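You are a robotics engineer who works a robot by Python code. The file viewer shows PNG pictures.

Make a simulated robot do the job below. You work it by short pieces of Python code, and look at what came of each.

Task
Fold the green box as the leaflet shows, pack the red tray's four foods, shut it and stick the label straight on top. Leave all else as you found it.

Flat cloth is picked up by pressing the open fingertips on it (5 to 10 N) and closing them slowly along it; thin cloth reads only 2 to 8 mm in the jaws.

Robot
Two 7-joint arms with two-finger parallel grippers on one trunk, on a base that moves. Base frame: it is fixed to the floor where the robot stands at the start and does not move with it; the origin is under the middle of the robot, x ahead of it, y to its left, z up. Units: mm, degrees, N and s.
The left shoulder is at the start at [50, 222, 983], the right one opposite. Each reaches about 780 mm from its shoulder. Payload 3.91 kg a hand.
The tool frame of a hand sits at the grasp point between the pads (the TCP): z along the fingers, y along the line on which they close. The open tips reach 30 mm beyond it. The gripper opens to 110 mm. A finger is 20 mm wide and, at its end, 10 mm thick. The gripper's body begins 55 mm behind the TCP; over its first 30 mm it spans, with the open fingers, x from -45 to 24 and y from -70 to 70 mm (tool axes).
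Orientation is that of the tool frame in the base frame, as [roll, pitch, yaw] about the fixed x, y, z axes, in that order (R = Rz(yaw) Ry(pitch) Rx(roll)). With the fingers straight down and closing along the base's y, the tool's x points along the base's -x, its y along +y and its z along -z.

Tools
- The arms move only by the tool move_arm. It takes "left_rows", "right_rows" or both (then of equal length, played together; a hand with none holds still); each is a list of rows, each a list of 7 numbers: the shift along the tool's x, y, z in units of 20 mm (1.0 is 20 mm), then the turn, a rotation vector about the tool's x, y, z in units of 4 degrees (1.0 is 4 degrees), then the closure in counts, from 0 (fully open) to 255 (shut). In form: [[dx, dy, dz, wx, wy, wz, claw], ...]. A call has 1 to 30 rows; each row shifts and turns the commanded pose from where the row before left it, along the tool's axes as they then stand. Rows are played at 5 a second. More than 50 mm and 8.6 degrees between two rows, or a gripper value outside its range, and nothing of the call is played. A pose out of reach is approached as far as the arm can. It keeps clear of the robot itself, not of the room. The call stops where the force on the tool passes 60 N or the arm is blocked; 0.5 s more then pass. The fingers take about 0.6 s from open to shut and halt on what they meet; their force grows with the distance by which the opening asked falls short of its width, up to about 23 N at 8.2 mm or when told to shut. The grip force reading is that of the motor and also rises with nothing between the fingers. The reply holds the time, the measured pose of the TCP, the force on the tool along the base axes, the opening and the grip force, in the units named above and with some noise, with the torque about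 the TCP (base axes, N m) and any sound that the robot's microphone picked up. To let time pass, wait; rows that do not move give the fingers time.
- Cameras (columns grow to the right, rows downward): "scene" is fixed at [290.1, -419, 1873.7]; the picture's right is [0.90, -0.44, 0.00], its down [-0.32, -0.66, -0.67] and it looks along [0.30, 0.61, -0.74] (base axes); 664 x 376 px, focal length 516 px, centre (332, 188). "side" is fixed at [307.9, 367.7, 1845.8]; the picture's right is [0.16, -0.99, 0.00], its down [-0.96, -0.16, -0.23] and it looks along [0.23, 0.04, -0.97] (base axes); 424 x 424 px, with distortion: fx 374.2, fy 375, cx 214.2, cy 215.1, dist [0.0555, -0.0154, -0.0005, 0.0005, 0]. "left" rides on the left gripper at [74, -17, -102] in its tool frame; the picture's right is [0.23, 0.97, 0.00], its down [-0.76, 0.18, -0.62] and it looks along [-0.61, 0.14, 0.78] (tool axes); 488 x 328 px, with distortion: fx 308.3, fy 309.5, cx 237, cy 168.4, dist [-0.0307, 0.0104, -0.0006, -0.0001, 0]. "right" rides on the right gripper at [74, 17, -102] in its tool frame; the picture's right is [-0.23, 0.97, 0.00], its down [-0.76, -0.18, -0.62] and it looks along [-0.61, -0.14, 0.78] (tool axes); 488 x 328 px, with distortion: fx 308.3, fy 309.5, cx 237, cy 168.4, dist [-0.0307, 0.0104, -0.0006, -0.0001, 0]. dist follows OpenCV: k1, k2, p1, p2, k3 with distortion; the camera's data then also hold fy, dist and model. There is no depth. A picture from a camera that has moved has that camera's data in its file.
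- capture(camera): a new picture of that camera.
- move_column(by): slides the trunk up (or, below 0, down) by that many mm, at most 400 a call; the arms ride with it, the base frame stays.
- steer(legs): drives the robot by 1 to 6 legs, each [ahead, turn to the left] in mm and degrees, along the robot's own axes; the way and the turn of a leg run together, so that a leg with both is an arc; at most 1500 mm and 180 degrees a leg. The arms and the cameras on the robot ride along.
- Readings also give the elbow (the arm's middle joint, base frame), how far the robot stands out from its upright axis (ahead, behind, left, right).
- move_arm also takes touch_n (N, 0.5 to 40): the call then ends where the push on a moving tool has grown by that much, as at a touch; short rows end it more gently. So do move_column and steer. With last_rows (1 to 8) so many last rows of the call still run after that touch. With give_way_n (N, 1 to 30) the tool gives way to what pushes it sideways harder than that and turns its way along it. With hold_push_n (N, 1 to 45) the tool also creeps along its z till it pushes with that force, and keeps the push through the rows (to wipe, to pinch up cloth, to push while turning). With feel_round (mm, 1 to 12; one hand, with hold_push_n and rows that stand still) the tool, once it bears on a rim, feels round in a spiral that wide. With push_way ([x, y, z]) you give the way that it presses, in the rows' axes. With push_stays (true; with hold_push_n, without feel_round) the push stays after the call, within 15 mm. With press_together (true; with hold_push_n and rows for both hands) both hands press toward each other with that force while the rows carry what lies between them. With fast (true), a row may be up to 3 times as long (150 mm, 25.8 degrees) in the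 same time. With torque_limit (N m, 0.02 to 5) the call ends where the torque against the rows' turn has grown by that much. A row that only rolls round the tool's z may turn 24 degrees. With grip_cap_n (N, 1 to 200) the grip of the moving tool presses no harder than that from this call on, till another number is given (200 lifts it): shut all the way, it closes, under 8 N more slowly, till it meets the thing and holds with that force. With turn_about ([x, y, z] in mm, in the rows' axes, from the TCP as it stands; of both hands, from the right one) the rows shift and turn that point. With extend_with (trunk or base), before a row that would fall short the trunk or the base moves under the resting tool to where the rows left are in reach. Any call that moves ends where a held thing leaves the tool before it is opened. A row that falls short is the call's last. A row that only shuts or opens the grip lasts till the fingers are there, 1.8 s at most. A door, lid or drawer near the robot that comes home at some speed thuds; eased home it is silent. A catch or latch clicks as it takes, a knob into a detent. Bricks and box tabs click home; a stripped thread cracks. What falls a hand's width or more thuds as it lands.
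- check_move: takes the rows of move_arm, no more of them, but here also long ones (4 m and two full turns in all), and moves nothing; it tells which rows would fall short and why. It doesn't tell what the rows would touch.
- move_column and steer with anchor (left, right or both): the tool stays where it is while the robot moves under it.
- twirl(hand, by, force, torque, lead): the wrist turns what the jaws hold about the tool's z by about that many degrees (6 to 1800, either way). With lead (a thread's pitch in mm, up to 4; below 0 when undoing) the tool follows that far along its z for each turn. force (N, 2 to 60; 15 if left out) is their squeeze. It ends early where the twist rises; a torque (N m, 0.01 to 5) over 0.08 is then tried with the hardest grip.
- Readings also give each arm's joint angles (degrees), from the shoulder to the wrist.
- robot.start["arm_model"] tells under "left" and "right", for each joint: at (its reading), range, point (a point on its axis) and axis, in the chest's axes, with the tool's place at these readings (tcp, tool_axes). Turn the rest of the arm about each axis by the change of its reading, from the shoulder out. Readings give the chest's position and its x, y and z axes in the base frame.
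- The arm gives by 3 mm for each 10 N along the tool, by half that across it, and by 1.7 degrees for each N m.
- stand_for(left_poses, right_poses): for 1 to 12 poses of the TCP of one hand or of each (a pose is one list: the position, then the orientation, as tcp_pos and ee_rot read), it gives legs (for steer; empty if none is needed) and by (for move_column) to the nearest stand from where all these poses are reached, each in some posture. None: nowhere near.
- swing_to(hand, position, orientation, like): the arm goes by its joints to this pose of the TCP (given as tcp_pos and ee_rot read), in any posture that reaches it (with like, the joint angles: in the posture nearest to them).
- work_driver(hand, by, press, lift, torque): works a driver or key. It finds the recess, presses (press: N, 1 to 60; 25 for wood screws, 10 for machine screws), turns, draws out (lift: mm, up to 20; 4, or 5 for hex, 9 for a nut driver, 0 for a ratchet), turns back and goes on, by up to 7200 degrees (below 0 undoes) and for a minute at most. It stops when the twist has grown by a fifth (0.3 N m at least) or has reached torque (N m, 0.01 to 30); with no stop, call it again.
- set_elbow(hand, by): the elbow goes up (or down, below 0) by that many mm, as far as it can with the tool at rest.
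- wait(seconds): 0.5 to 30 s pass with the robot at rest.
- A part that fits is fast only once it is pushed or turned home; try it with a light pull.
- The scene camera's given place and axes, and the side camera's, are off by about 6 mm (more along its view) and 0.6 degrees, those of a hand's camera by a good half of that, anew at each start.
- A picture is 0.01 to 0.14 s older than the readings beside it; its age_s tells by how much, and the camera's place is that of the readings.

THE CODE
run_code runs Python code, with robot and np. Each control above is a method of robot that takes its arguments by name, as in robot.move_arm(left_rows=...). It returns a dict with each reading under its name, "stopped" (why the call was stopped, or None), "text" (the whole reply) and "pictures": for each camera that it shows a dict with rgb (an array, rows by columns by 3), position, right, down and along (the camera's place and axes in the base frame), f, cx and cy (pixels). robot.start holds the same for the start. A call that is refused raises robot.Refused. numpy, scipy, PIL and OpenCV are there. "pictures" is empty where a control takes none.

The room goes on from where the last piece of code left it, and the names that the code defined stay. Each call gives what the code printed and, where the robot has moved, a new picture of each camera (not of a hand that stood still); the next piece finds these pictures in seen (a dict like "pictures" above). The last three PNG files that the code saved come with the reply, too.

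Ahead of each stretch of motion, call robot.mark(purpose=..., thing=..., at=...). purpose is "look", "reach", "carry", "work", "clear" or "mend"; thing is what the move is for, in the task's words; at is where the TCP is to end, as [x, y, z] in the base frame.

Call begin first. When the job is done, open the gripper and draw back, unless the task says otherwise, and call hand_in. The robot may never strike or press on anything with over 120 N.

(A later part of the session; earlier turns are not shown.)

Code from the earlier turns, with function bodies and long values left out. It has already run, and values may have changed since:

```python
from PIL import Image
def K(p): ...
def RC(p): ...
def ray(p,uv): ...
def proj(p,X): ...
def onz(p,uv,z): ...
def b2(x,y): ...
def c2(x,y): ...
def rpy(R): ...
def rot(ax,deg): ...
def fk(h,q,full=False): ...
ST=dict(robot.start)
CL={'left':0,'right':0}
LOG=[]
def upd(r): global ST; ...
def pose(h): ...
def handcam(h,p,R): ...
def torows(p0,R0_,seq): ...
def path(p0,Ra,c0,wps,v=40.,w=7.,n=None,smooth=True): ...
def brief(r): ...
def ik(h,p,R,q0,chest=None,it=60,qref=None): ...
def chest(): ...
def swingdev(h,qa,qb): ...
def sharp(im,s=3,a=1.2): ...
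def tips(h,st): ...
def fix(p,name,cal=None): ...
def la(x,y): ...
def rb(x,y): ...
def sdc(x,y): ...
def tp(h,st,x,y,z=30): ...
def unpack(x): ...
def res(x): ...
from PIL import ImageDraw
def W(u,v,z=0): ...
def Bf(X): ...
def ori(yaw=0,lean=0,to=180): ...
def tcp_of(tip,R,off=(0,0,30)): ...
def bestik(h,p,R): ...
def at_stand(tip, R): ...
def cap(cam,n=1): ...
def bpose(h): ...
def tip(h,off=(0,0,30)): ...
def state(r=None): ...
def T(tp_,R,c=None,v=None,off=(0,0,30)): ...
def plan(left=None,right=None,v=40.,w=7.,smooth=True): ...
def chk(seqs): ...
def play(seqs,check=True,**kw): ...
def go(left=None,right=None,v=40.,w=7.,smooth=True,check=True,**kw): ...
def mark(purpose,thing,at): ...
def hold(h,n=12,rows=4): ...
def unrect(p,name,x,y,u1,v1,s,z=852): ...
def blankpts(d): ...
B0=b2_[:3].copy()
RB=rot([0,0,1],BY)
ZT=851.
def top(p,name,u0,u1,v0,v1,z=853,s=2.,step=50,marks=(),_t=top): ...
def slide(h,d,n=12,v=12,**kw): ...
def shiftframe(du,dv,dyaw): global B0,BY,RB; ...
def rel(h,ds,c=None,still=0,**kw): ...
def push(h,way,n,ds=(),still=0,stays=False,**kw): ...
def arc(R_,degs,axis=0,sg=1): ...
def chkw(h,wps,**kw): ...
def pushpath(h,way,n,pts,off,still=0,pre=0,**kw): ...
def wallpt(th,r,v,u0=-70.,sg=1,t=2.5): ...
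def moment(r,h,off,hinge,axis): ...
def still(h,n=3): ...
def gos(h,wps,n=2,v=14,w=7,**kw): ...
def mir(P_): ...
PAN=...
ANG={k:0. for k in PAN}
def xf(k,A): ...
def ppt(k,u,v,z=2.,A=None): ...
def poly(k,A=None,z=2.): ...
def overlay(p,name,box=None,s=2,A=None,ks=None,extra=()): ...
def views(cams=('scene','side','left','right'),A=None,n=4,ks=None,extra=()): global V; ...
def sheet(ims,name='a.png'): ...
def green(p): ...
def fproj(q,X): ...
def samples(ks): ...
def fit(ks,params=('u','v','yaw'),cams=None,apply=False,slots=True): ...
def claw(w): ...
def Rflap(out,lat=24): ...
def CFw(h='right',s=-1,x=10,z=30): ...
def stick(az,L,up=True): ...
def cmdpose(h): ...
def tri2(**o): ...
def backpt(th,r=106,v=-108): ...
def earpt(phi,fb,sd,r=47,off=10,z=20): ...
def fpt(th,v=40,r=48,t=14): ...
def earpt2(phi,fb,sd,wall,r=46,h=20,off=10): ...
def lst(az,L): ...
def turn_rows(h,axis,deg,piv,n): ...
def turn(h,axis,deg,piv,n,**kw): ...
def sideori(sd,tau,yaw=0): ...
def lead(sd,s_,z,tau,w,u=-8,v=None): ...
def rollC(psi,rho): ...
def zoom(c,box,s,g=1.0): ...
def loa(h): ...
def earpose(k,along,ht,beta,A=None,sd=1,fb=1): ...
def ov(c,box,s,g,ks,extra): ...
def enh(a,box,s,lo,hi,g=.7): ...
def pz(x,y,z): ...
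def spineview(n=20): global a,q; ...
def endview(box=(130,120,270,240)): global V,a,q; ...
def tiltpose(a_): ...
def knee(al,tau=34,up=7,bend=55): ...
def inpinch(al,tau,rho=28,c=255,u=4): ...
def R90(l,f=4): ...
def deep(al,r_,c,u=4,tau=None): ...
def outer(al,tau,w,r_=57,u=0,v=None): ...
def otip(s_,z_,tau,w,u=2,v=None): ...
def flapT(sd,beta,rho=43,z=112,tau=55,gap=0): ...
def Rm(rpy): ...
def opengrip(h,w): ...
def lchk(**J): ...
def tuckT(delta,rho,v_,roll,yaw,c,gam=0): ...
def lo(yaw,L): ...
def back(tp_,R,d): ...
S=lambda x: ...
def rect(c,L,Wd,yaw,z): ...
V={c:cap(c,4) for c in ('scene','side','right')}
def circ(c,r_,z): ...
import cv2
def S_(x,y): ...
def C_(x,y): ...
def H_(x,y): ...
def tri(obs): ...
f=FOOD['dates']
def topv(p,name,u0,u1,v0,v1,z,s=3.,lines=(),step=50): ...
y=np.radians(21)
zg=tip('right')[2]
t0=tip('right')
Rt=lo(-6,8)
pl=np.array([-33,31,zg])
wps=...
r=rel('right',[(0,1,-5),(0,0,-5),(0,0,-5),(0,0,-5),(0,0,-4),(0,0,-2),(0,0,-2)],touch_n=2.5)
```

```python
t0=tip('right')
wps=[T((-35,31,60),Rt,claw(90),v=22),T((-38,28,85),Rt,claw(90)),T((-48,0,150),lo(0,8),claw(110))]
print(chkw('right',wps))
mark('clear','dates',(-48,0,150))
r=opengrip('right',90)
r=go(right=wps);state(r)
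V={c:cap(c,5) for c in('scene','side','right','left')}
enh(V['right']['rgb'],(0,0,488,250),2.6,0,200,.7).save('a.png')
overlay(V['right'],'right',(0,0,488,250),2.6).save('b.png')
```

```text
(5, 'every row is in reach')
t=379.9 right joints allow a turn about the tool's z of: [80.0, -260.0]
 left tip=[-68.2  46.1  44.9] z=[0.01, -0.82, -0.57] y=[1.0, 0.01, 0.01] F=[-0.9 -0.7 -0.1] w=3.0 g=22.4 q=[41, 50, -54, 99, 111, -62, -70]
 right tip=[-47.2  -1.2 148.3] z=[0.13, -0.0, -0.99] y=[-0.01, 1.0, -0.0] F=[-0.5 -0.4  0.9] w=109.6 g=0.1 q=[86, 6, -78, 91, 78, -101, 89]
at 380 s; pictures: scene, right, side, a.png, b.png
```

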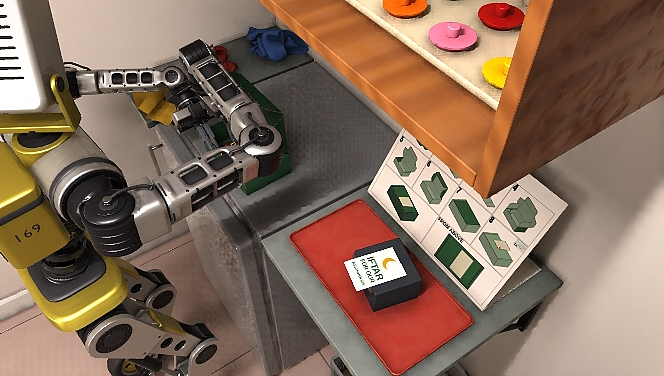

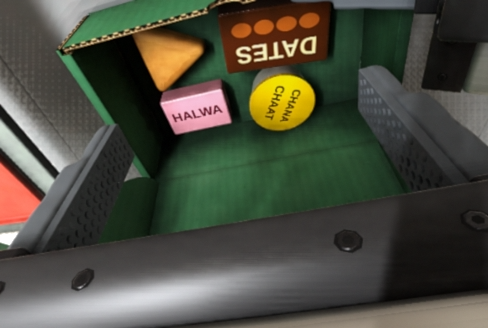

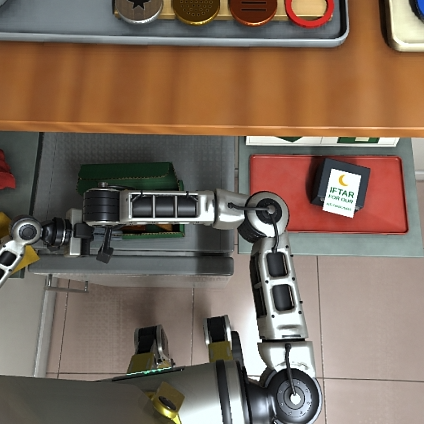

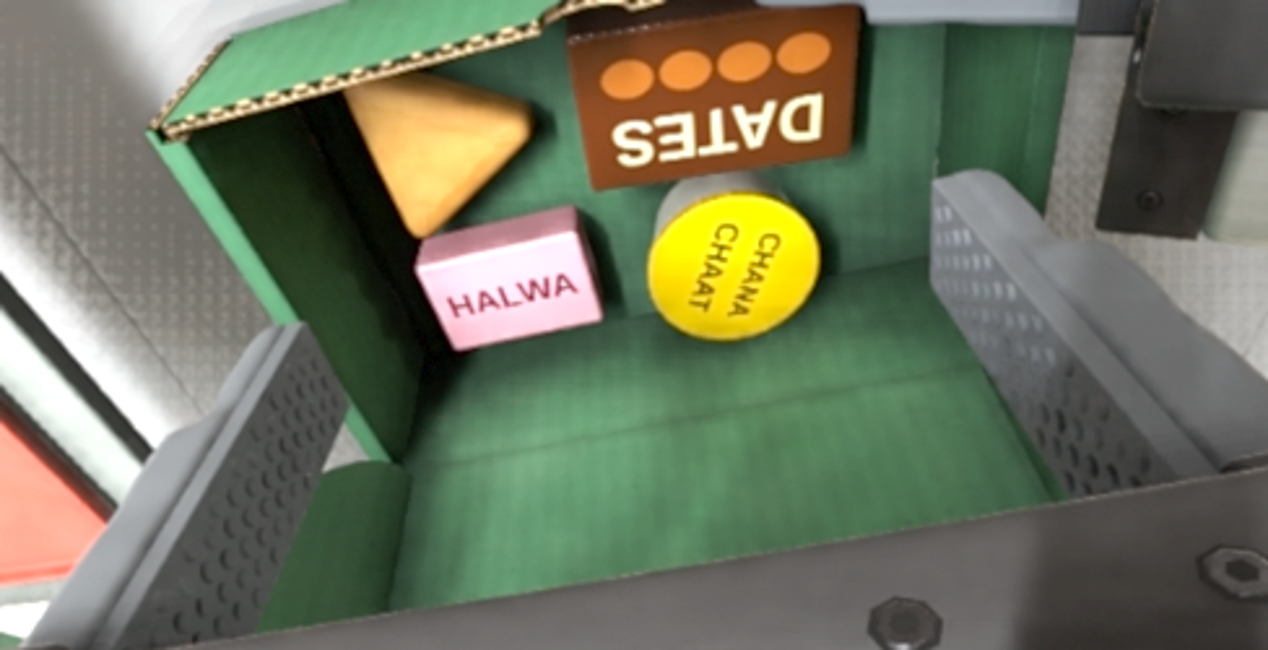

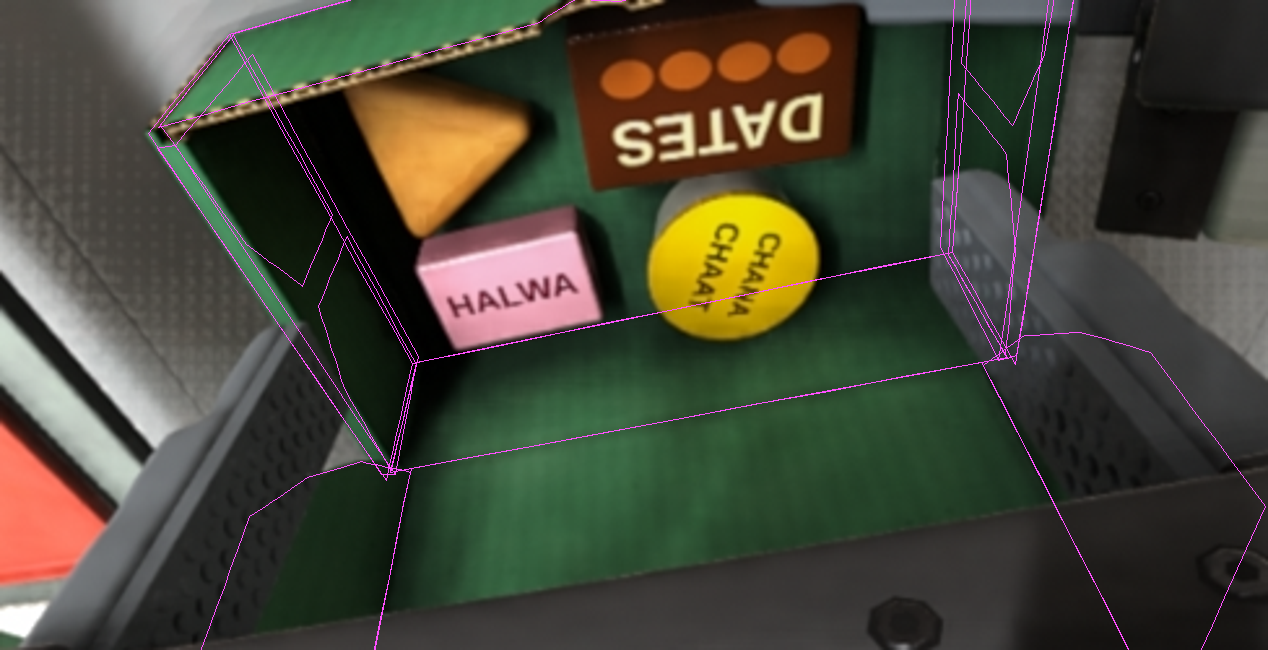

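```python
enh(V['right']['rgb'],(90,130,190,220),10,0,130,.7).save('a.png')
print(PAN['fR'] if isinstance(PAN,dict) else PAN)
print(ANG)
for k in PAN: print(k,poly(k).round(1).tolist()) if k in('sR','iR','tR','rR','lid','back','front') else print(k)
print(len(LOG),LOG[-1] if len(str(LOG[-1]))<600 else type(LOG[-1]))
```

```text
('lid', (0, -103), (-1, 0), [(136, -103), (150, -127), (172, -146), (197, -160), (243, -160), (261, -103)])
{'base': 0.0, 'front': 90, 'back': np.float64(91.42228281871576), 'eFL': 90, 'eFR': 90, 'eBL': 90, 'eBR': 90, 'lid': -1, 'tuck': 48, 'fL': 77, 'fR': 77, 'sL': 90, 'pL': 85, 'iL': 95, 'sR': 90, 'pR': 75, 'iR': 105}
base
front [[-70.0, -111.4, 2.0], [-70.0, 111.4, 2.0], [-70.0, 111.4, 66.3], [-70.0, 10.0, 66.3], [-70.0, 0.0, 56.0], [-70.0, -10.0, 66.3], [-70.0, -111.4, 66.3]]
back [[70.0, -111.4, 2.0], [70.0, 111.4, 2.0], [68.4, 111.4, 66.3], [68.4, -111.4, 66.3]]
eFL
eFR
eBL
eBR
lid [[68.4, -103.0, 66.3], [68.4, 103.0, 66.3], [67.4, 103.0, 201.0], [67.4, -103.0, 201.0]]
tuck
fL
fR
sL
pL
iL
sR [[-70.0, -113.4, 2.0], [-70.0, -113.4, 68.6], [70.0, -113.4, 68.6], [70.0, -113.4, 2.0]]
pR
iR [[-66.0, -107.6, 70.2], [-64.0, -107.6, 6.0], [64.0, -107.6, 6.0], [66.0, -107.6, 70.2]]
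174 <class 'dict'>
at 380 s; pictures: a.png
```

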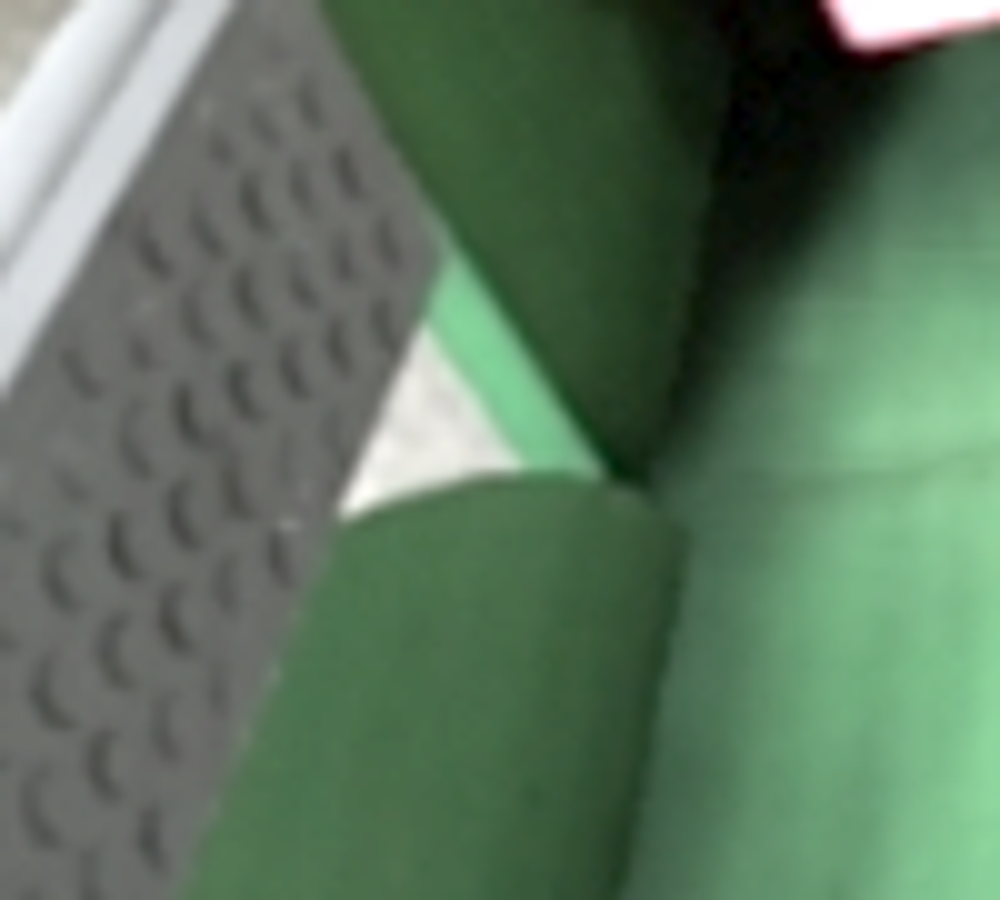

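```python
q=fix(V['right'],'right')
def onplane(q,uv,P0,n):
    d=np.array(ray(q,uv)).ravel()[-3:];o=Bf(q['position']);d=RB.T@d;t=(np.array(P0)-o)@n/(d@n);return o+t*d
print(Bf(q['position']))
for ang in(77,82):
    a=np.radians(ang);e=np.array([-np.sin(a),-np.cos(a),0]);n=np.array([np.cos(a),-np.sin(a),0])
    print(ang,[ (round(float((X-[68.4,-103,0])@e),1),round(float(X[2]),1)) for X in [onplane(q,(90+x/10-.5,130+y/10-.5),(68.4,-103,0),n) for x,y in[(688,530),(640,490),(600,478),(540,472),(480,478),(420,492),(345,520)]]])
for z in(66,68,70): print(z,[Bf(onz(q,(90+x/10-.5,130+y/10-.5),ZT+z)).round(1) for x,y in[(455,250),(608,475),(428,325),(525,470)]])
k=[ (i,l.get('time_s'),l.get('left_gripper_width'),l.get('right_gripper_width')) for i,l in enumerate(LOG)][-48:]
print(k)
```

```text
[-133.9   19.2  266.7]
77 [(-1.6, 68.5), (5.7, 69.1), (11.1, 71.8), (18.4, 76.9), (25.0, 82.8), (31.0, 89.2), (37.7, 97.5)]
82 [(-1.8, 68.3), (6.3, 69.7), (12.2, 73.0), (20.1, 78.9), (27.2, 85.5), (33.6, 92.3), (40.7, 101.1)]
66 [array([  31.9, -108.6,   66. ]), array([  63.1, -108.3,   66. ]), array([  39.9, -115.3,   66. ]), array([  60.3, -115.6,   66. ])]
68 [array([  30.3, -107.3,   68. ]), array([  61.1, -107. ,   68. ]), array([  38.2, -114. ,   68. ]), array([  58.4, -114.3,   68. ])]
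70 [array([  28.6, -106. ,   70. ]), array([  59.1, -105.7,   70. ]), array([  36.5, -112.7,   70. ]), array([  56.5, -112.9,   70. ])]
[(126, 279.2, 93.0, 2.6), (127, 281.8, 46.5, 2.6), (128, 284.1, 20.4, 2.6), (129, 286.1, 8.6, 2.6), (130, 287.0, 9.4, 2.6), (131, 288.0, 9.7, 2.6), (132, 289.1, 9.1, 2.6), (133, 292.6, 0.0, 2.6), (134, 294.2, 0.0, 2.6), (135, 295.3, 0.0, 2.6), (136, 297.6, 0.0, 2.6), (137, 298.2, 0.0, 23.8), (138, 302.5, 28.1, 0.0), (139, 304.6, 2.4, 0.0), (140, 305.2, 2.4, 0.0), (141, 307.4, 2.4, 0.0), (142, 308.9, 2.4, 0.0), (143, 309.5, 17.6, 0.0), (144, 313.0, 3.0, 33.9), (145, 313.5, 3.0, 33.9), (146, 316.3, 3.0, 2.4), (147, 320.0, 3.0, 2.4), (148, 320.8, 3.0, 24.7), (149, 325.3, 3.0, 82.3), (150, 326.8, 3.0, 80.4), (151, 328.3, 3.0, 59.6), (152, 333.9, 3.0, 59.6), (153, 335.4, 3.0, 59.6), (154, 335.9, 3.0, 70.1), (155, 340.4, 3.0, 73.3), (156, 342.1, 3.0, 72.5), (157, 343.6, 3.0, 57.7), (158, 349.4, 3.0, 57.7), (159, 350.8, 3.0, 57.7), (160, 351.3, 3.0, 65.7), (161, 356.0, 3.0, 72.1), (162, 357.2, 3.0, 67.6), (163, 358.7, 3.0, 53.7), (164, 364.2, 3.0, 53.7), (165, 365.8, 3.0, 53.7), (166, 366.4, 3.0, 60.5), (167, 369.5, 3.0, 97.4), (168, 370.8, 3.0, 97.4), (169, 371.7, 3.0, 84.9), (170, 375.7, 3.0, 84.6), (171, 377.8, 3.0, 84.6), (172, 378.4, 3.0, 89.7), (173, 379.9, 3.0, 109.6)]
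at 380 s; pictures: none, as the robot has not moved
```

```python
pL,RL=bpose('left')
for uv in[(1098,228),(1200,238),(1130,108),(1150,0)]:
    for d in(-55,-52,-60):
        X=onplane(q,(uv[0]/2.6-.5,uv[1]/2.6-.5),pL+RL[:,2]*d,RL[:,2]);print(uv,d,X.round(1),(RL.T@(X-pL)).round(1))
print(RL.round(2))
enh(V['right']['rgb'],(380,0,488,110),8,0,150,.7).save('a.png')
```

```text
(1098, 228) -55 [  1.8 117.2  92.7] [  1.8  70.9 -55. ]
(1098, 228) -52 [ 21.8 131.6  67.2] [ 31.   90.7 -52. ]
(1098, 228) -60 [-31.4  93.2 135.3] [-47.   37.9 -60. ]
(1200, 238) -55 [-1951.5 -1544.   2440.4] [-2882.  -1870.9   -55. ]
(1200, 238) -52 [-2218.3 -1773.4  2759.5] [-3276.  -2136.2   -52. ]
(1200, 238) -60 [-1506.8 -1161.6  1908.6] [-2225.3 -1428.8   -60. ]
(1130, 108) -55 [-22.5 125.3  80.7] [ 16.2  46.5 -55. ]
(1130, 108) -52 [ -6.1 140.9  53.4] [ 47.6  62.7 -52. ]
(1130, 108) -60 [-49.7  99.4 126.2] [-36.1  19.5 -60. ]
(1150, 0) -55 [-49.7 121.7  85.4] [ 10.1  19.3 -55. ]
(1150, 0) -52 [-37.4 136.8  58.8] [ 40.6  31.5 -52. ]
(1150, 0) -60 [-70.3  96.6 129.8] [-40.7  -1.1 -60. ]
[[ 0.   1.   0. ]
 [ 0.6  0.  -0.8]
 [-0.8  0.  -0.6]]
at 380 s; pictures: a.png
```

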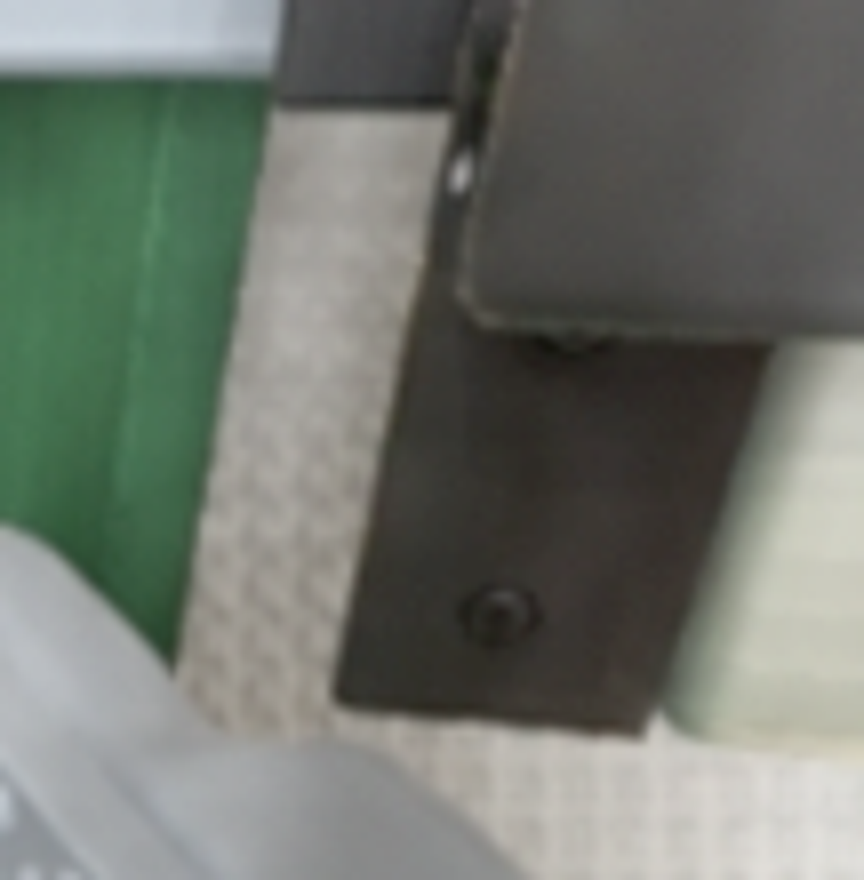

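```python
HG=np.array([69.,66.3]);LL=134.7;TL=58.
def lidpt(g,s,off=1.0):
    g=np.radians(g);return HG+s*np.array([-np.sin(g),np.cos(g)])+off*np.array([np.cos(g),np.sin(g)])
def tuckpt(g,t,b,off=1.0):
    a=np.radians(g+t);return lidpt(g,LL,0)+b*np.array([-np.sin(a),np.cos(a)])+off*np.array([np.cos(a),np.sin(a)])
def handR(fwd,side): return rot([0,1,0],-fwd)@ori(90,side,-90)
def Tb(Pb,fwd,side,w,v_=0,vel=None):
    """back fingertip's lowest inner corner at Pb (u,z)"""
    R=handR(fwd,side);c=np.array([Pb[0],v_,Pb[1]])
    k=9*np.tanh(side/2.)
    return T(c+R[:,1]*w/2-R[:,0]*k,R,claw(w),vel)
print(handR(0,20).round(2),handR(20,0).round(2))
for side in(0,10,20,30,40):
    print(side,'high',lchk(right=[Tb((78,252),0,side,110)])[:60],'|',lchk(right=[Tb((78,168),0,side,110)])[:60],'|',lchk(right=[Tb(lidpt(60,95),-10,side,110)])[:60],'|',lchk(right=[Tb(lidpt(69,78),20,side,60)])[:60])
RS=ori(-90,30,90)
print(lchk(left=[T((-15,118,80),RS),T((-15,118,62),RS)]))
```

```text
[[-0.  -1.  -0. ]
 [-0.9  0.   0.3]
 [-0.3  0.  -0.9]] [[-0.  -0.9  0.3]
 [-1.   0.   0. ]
 [-0.  -0.3 -0.9]]
0 high every row is in reach | every row is in reach | every row is in reach | every row is in reach
10 high every row is in reach | every row is in reach | every row is in reach | every row is in reach
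20 high every row is in reach | every row is in reach | every row is in reach | every row is in reach
30 high every row is in reach | every row is in reach | every row is in reach | every row is in reach
40 high every row is in reach | every row is in reach | every row is in reach | every row is in reach
every row is in reach
at 380 s; pictures: scene, side
```

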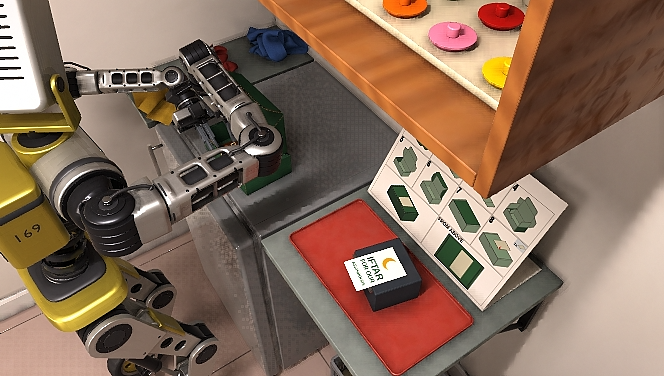

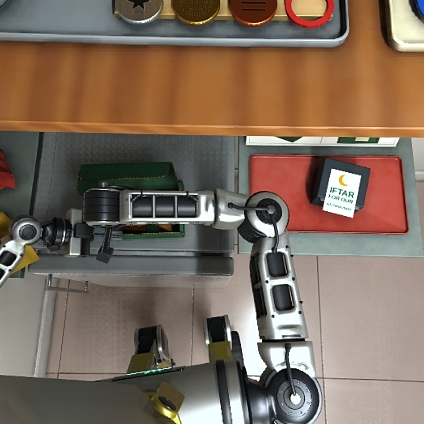

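```python
SD=12
RL0=ori(-90,55,90)
lw=[T((-68,70,64),RL0,claw(16),v=14),T((-66,92,84),RL0,claw(18),v=14),T((-45,116,92),ori(-90,42,90),claw(40),v=14),T((-16,119,86),RS,claw(60),v=12),T((-15,118,75),RS,claw(60),v=8)]
rw=[T((-48,-5,215),ori(18,10,225),0),T((-38,-5,256),ori(50,16,255),0),Tb((72,262),0,20,110),Tb((79,235),0,16,110,vel=28),Tb((77,171),0,SD,110,vel=25)]
s=plan(left=lw,right=rw);print(len(s['left']),chk(s))
for (p,R,c),(p2,R2,c2) in zip(s['right'],s['left']):
    t=p+R[:,2]*30;print((t-R[:,1]*55).round(0),(t-R[:,1]*70).round(0),'| L',(p2+R2[:,2]*30).round(0),round(110*(1-c2/255)))
```

```text
17 every row is in reach
[-41. -58. 176.] [-39. -73. 176.] | L [-68.  53.  50.] 4
[-35. -58. 199.] [-31. -73. 199.] | L [-68.  60.  55.] 9
[-29. -57. 214.] [-24. -71. 213.] | L [-68.  66.  61.] 13
[-22. -54. 226.] [-15. -68. 224.] | L [-68.  73.  66.] 16
[-15. -51. 235.] [ -6. -64. 234.] | L [-68.  79.  73.] 17
[ -7. -47. 243.] [  3. -58. 241.] | L [-67.  86.  79.] 17
[  1. -42. 248.] [ 12. -52. 246.] | L [-66.  92.  84.] 18
[  9. -37. 251.] [ 21. -45. 250.] | L [-63.  99.  87.] 24
[ 20. -30. 255.] [ 33. -37. 253.] | L [-57. 107.  90.] 30
[ 33. -21. 258.] [ 47. -27. 256.] | L [-50. 114.  92.] 36
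[ 47. -13. 260.] [ 61. -17. 260.] | L [-43. 116.  92.] 41
[ 59.  -3. 263.] [ 74.  -6. 262.] | L [-35. 117.  90.] 46
[ 69.   6. 265.] [ 84.   5. 264.] | L [-25. 118.  89.] 51
[ 78.   9. 249.] [ 93.   9. 249.] | L [-18. 118.  87.] 56
[ 79.   9. 221.] [ 94.   9. 221.] | L [-16. 119.  86.] 60
[ 79.   9. 197.] [ 94.   9. 197.] | L [-15. 118.  81.] 60
[ 77.   9. 173.] [ 92.   9. 173.] | L [-15. 118.  75.] 60
at 380 s; pictures: scene, side
```

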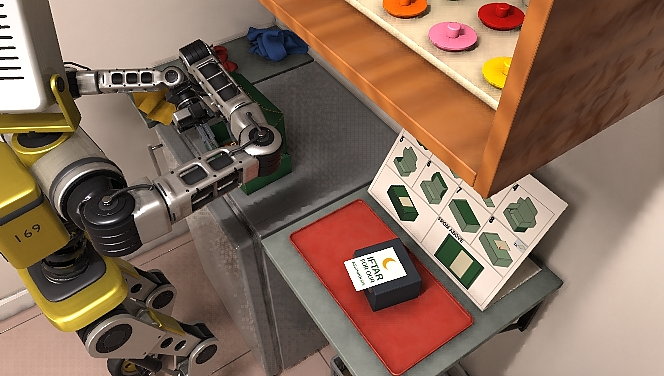

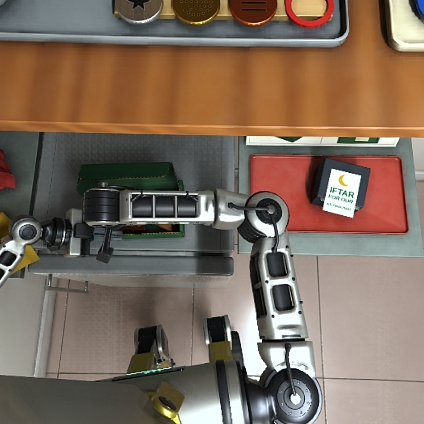

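```python
rw=[T((-50,-5,222),ori(18,10,225),0),T((-38,-5,266),ori(50,16,255),0),Tb((72,268),0,20,110),Tb((79,235),0,16,110,vel=28),Tb((77,171),0,SD,110,vel=25)]
mark('clear','green box front wall',(-66,92,84))
r=opengrip('left',16)
mark('reach','green box lid',(22,0,200))
r=go(left=lw,right=rw,grip_cap_n=200);state(r);print(Bf(ST['right_elbow']),Bf(ST['left_elbow']))
views(('scene','side','left','right'))
```

```text
t=384.4 left joints allow a turn about the tool's z of: [110.0, -230.0] | right joints allow a turn about the tool's z of: [190.0, -150.0]
 left tip=[-15.3 116.9  73.5] z=[-0.0, -0.5, -0.87] y=[1.0, -0.0, -0.0] F=[-0.8 -0.3  0.1] w=59.8 g=0.2 q=[59, 47, -59, 91, 95, -82, -59]
 right tip=[ 23.4  10.2 174.4] z=[0.01, 0.21, -0.98] y=[-1.0, 0.0, -0.01] F=[ 0.6 -0.4 -0.2] w=109.6 g=0.1 q=[86, 8, -73, 73, 85, -93, -19]
[ -93.2 -292.4  320.5] [-268.1  360.7  231.4]
at 384 s; pictures: scene, right, left, side, a.png
```

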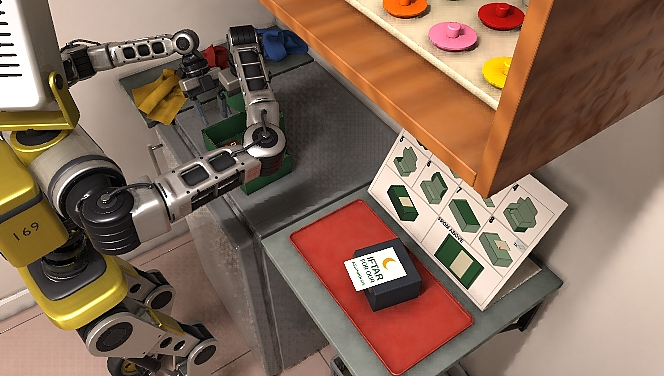

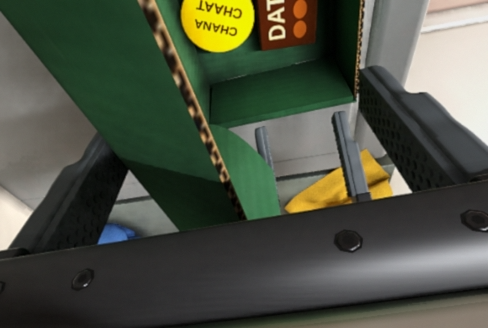

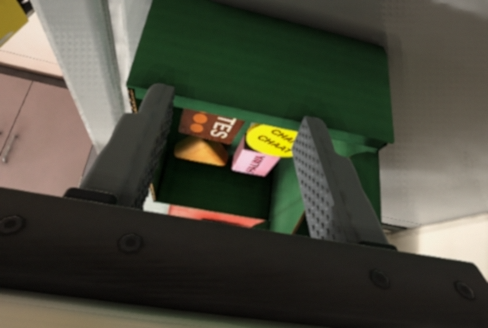

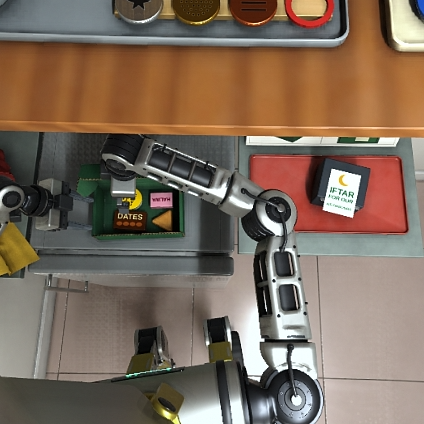

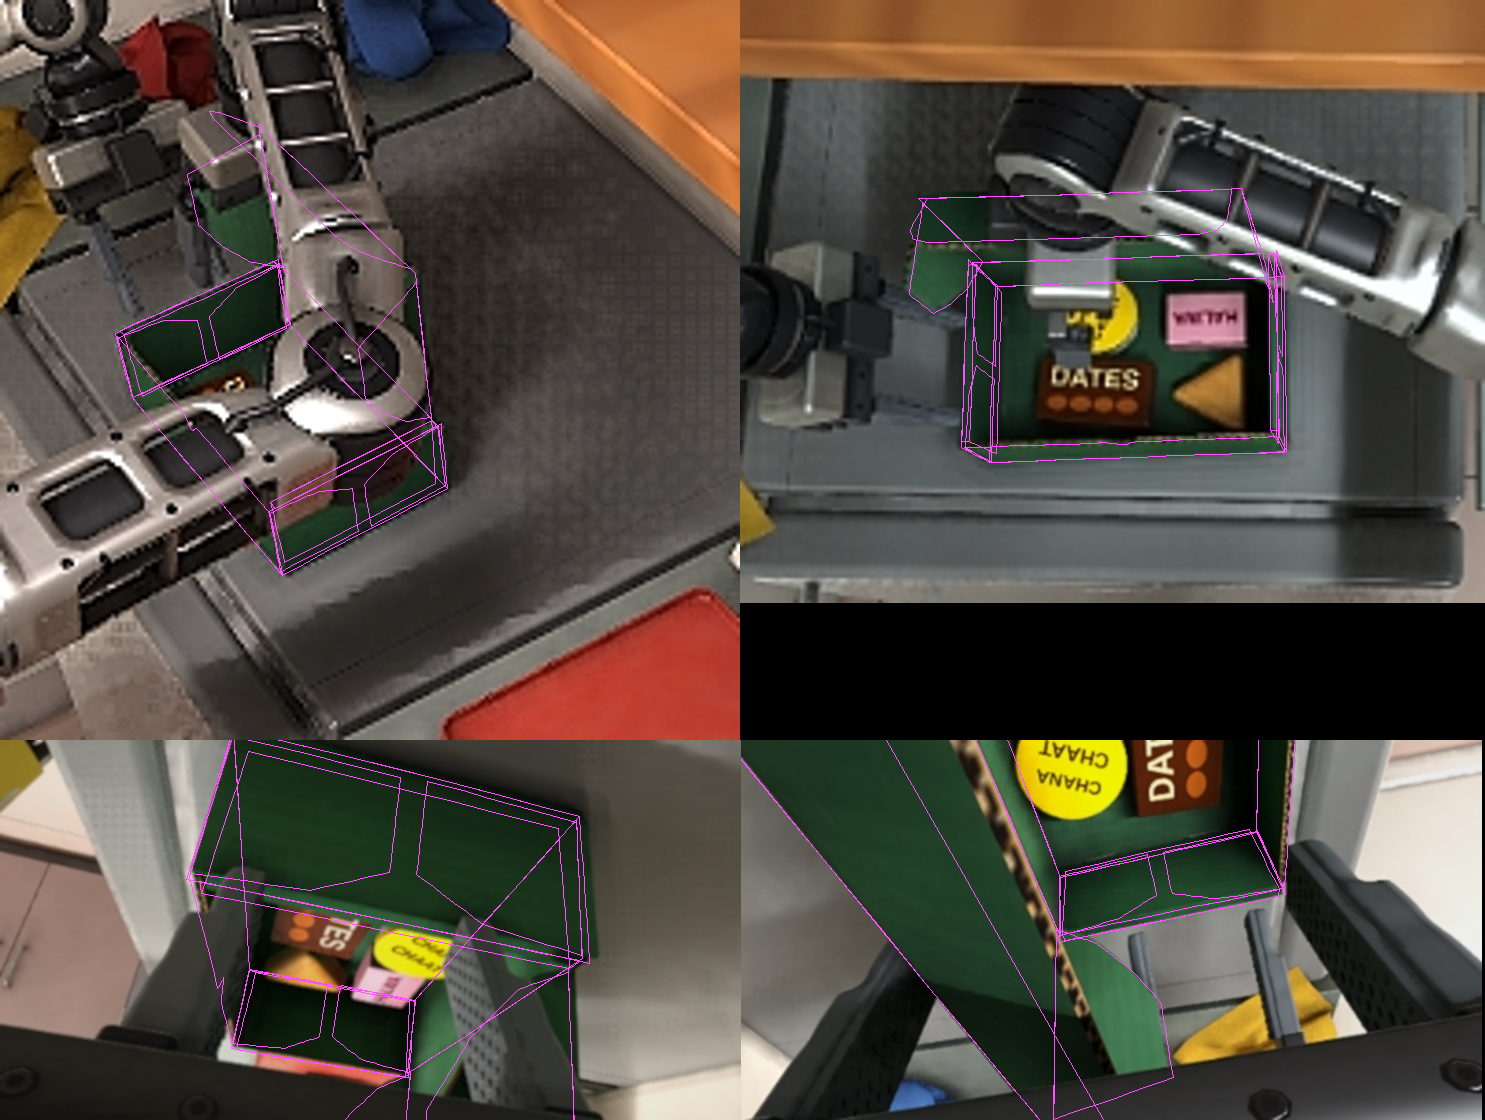

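```python
q=fix(V['right'],'right')
for uv in[(148,0),(195,110),(240,215)]:
    d=RB.T@np.array(ray(q,uv)).ravel()[-3:];o=Bf(q['position'])
    ts=np.linspace(20,300,2801);P=o+ts[:,None]*d;rr=np.hypot(P[:,0]-67.4,P[:,2]-201);i=np.argmin(abs(rr-58)+(ts>250)*99*0);k=np.where(np.diff(np.sign(rr-58)))[0]
    print(uv,[(P[j].round(1).tolist(),round(float(np.degrees(np.arctan2(67.4-P[j,0],P[j,2]-201))),1)) for j in k])
A=dict(ANG);A['tuck']=55
a=overlay(V['right'],'right',(140,0,380,220),5,A,ks=['tuck','sL','iL','fL']);a.save('a.png')
overlay(V['left'],'left',(110,50,410,200),4.4,A,ks=['sL','iL']).save('b.png')
```

```text
(148, 0) [([19.2, -69.1, 233.3], 56.2), ([46.7, -39.8, 146.9], 159.1)]
(195, 110) [([19.4, -46.7, 233.7], 55.7), ([47.9, 22.1, 146.4], 160.4)]
(240, 215) [([20.0, -3.5, 234.4], 54.8), ([50.3, 145.1, 145.6], 162.8)]
at 384 s; pictures: a.png, b.png
```

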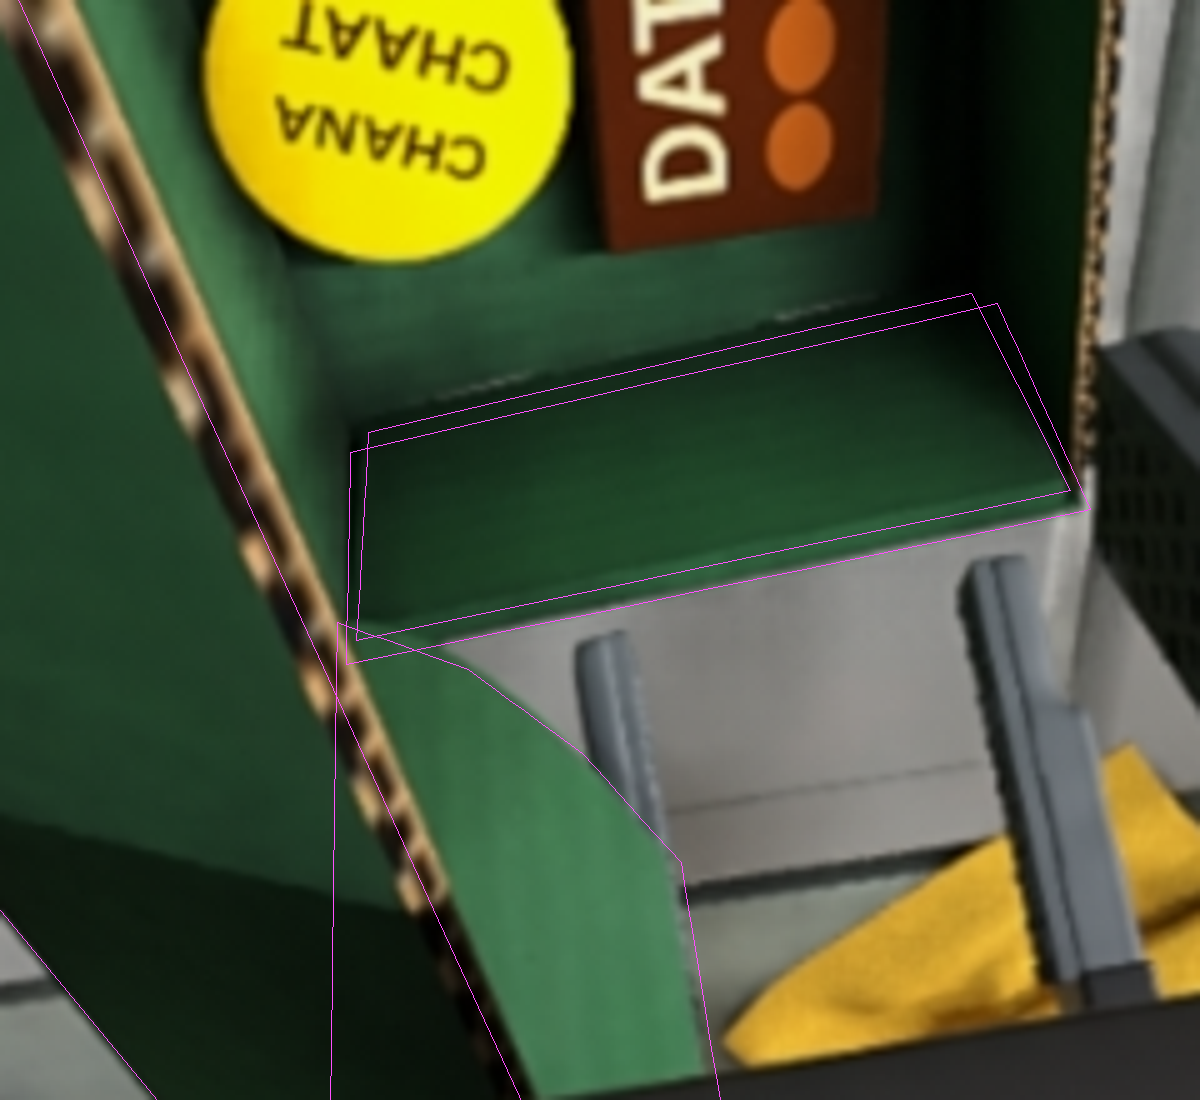

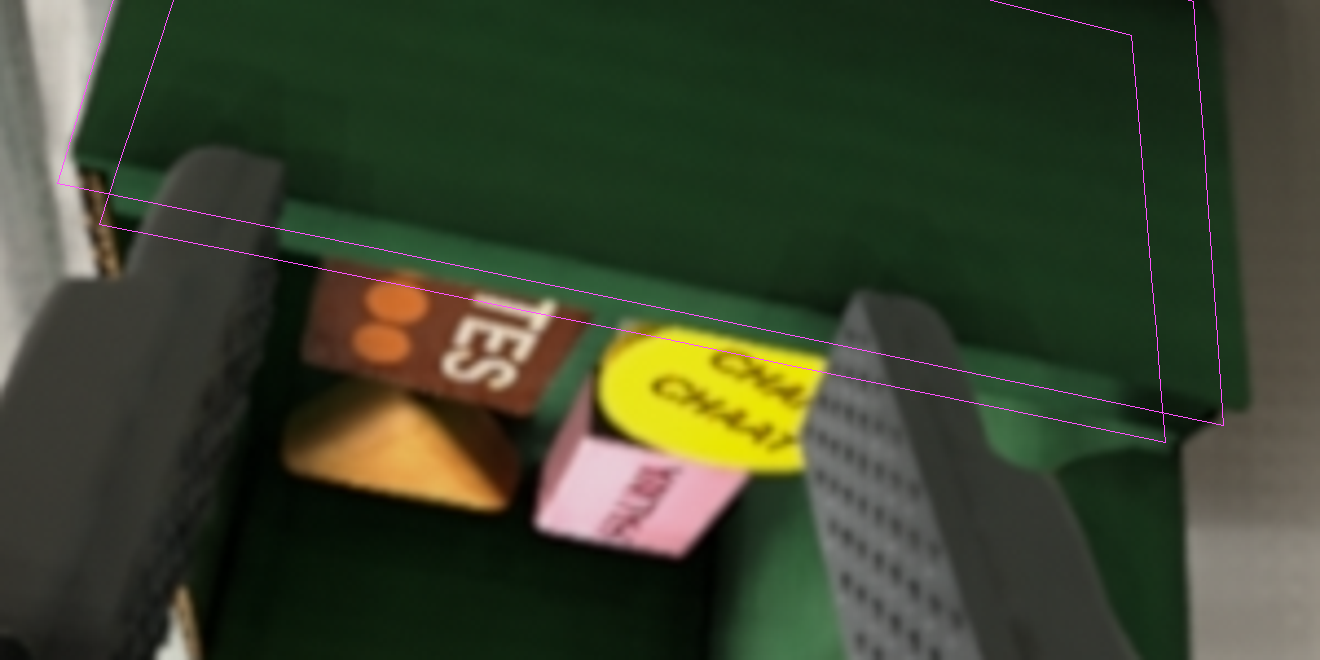

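```python
ANG['tuck']=56
mark('work','green box side wall (hold)',(-15,131,92))
r=rel('left',[(0,-0.5,-3),(0,0,-3),(0,0,-2),(0,0,-2),(0,0,-2)],touch_n=4);state(r)
```

```text
t=385.6 left joints allow a turn about the tool's z of: [110.0, -230.0]
 left tip=[-15.5 118.5  64. ] z=[0.0, -0.5, -0.86] y=[1.0, -0.0, 0.0] F=[-0.7  1.3  2. ] w=59.6 g=0.0 q=[58, 46, -59, 91, 94, -81, -60]
 right tip=[ 22.5   9.2 174.7] z=[0.0, 0.21, -0.98] y=[-1.0, 0.0, -0.0] F=[-0.2  0.5 -0.6] w=109.6 g=0.0 q=[86, 8, -73, 73, 85, -93, -19]
at 386 s; pictures: scene, left, side
```

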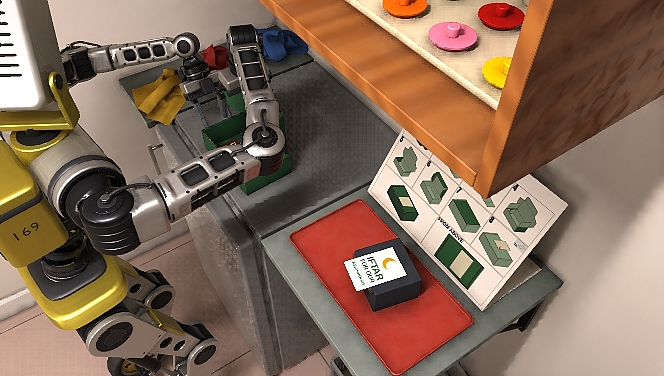

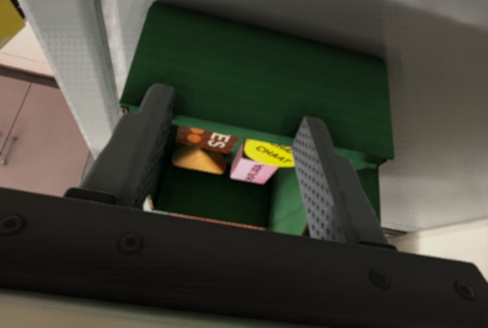

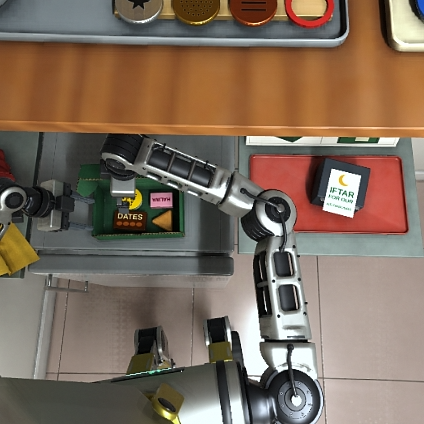

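```python
r=push('left',(0,0,-1),12,ds=[(0,-1.5,0.8)],still=5,stays=True);state(r)
V['right']=cap('right',4)
overlay(V['right'],'right',(200,70,380,190),6.5,ks=['sL','iL','fL']).save('a.png')
```

```text
t=387.0 left joints allow a turn about the tool's z of: [110.0, -230.0]
 left tip=[-15.5 117.   64.8] z=[0.0, -0.51, -0.86] y=[1.0, -0.0, 0.0] F=[ 0.   2.6 11.2] w=59.6 g=0.2 q=[58, 46, -59, 91, 95, -81, -60]
 right tip=[ 21.    8.7 174.5] z=[0.0, 0.21, -0.98] y=[-1.0, 0.0, -0.0] F=[-0.6  0.7  1.1] w=109.6 g=0.1 q=[86, 8, -73, 73, 85, -93, -19]
at 387 s; pictures: scene, side, a.png
```

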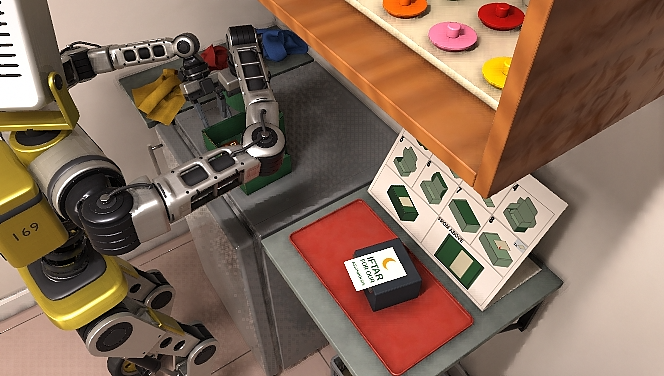

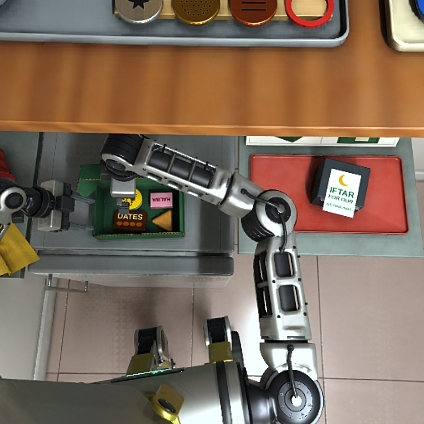

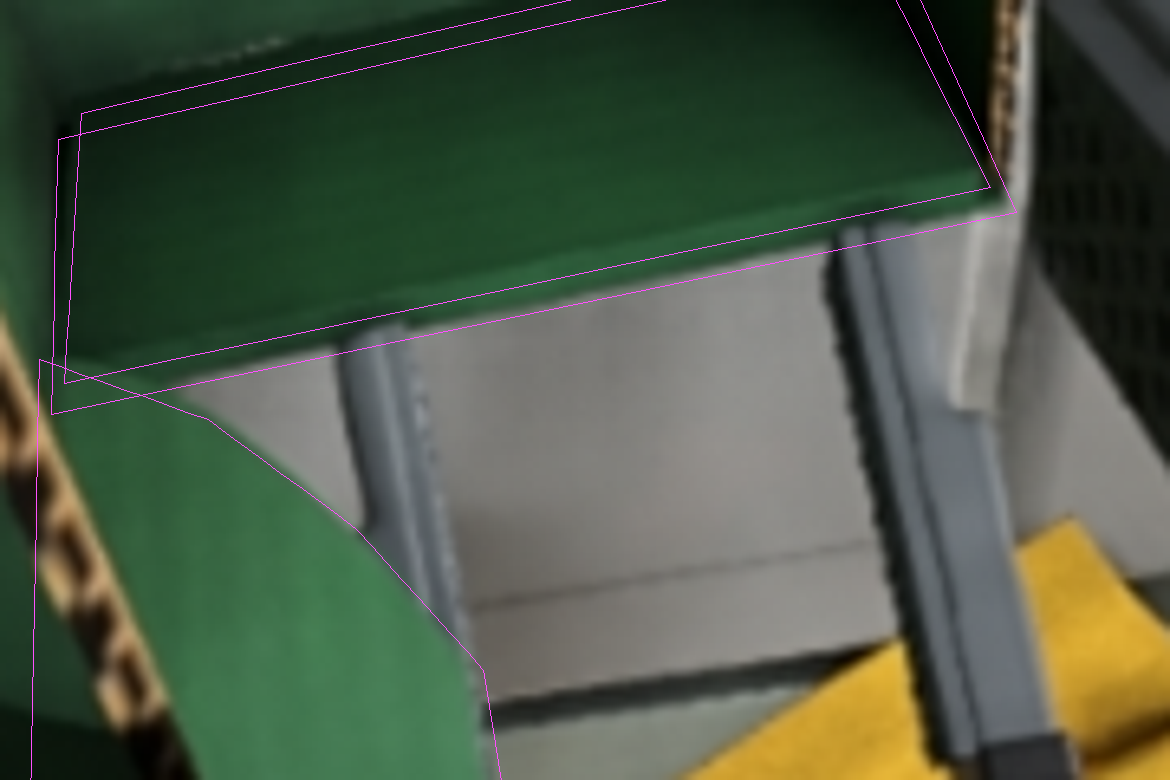

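```python
wps=[Tb(lidpt(g,s_),0,SD,110,vel=8) for g,s_ in[(0,105),(8,103),(16,101),(24,99),(30,98),(36,97)]]
print(chkw('right',wps))
mark('work','green box lid',Bf(wps[-1][0]) if abs(wps[-1][0][2])>500 else wps[-1][0])
r=go(right=wps,touch_n=9);state(r)
A=dict(ANG);A['lid']=35;A['fL']=A['fR']=87
views(('scene','side','left','right'),A)
```

```text
(9, 'every row is in reach')
t=390.5 right joints allow a turn about the tool's z of: [180.0, -160.0] | stopped in row 9 (right hand): the force on the tool changed by as much as was asked; the commanded pose now lies on the row's line, as far along as the tool got
 left tip=[-14.7 115.7  62.1] z=[-0.01, -0.51, -0.86] y=[1.0, -0.0, -0.01] F=[-1.7  0.3 10.8] w=60.5 g=0.2 q=[58, 46, -59, 90, 95, -81, -60]
 right tip=[-35.3   7.1 151.8] z=[0.01, 0.21, -0.98] y=[-1.0, 0.01, -0.01] F=[ 1.5 -2.2  0.7] w=109.9 g=0.6 q=[82, 11, -74, 90, 83, -92, -7]
at 391 s; pictures: scene, right, side, a.png
```

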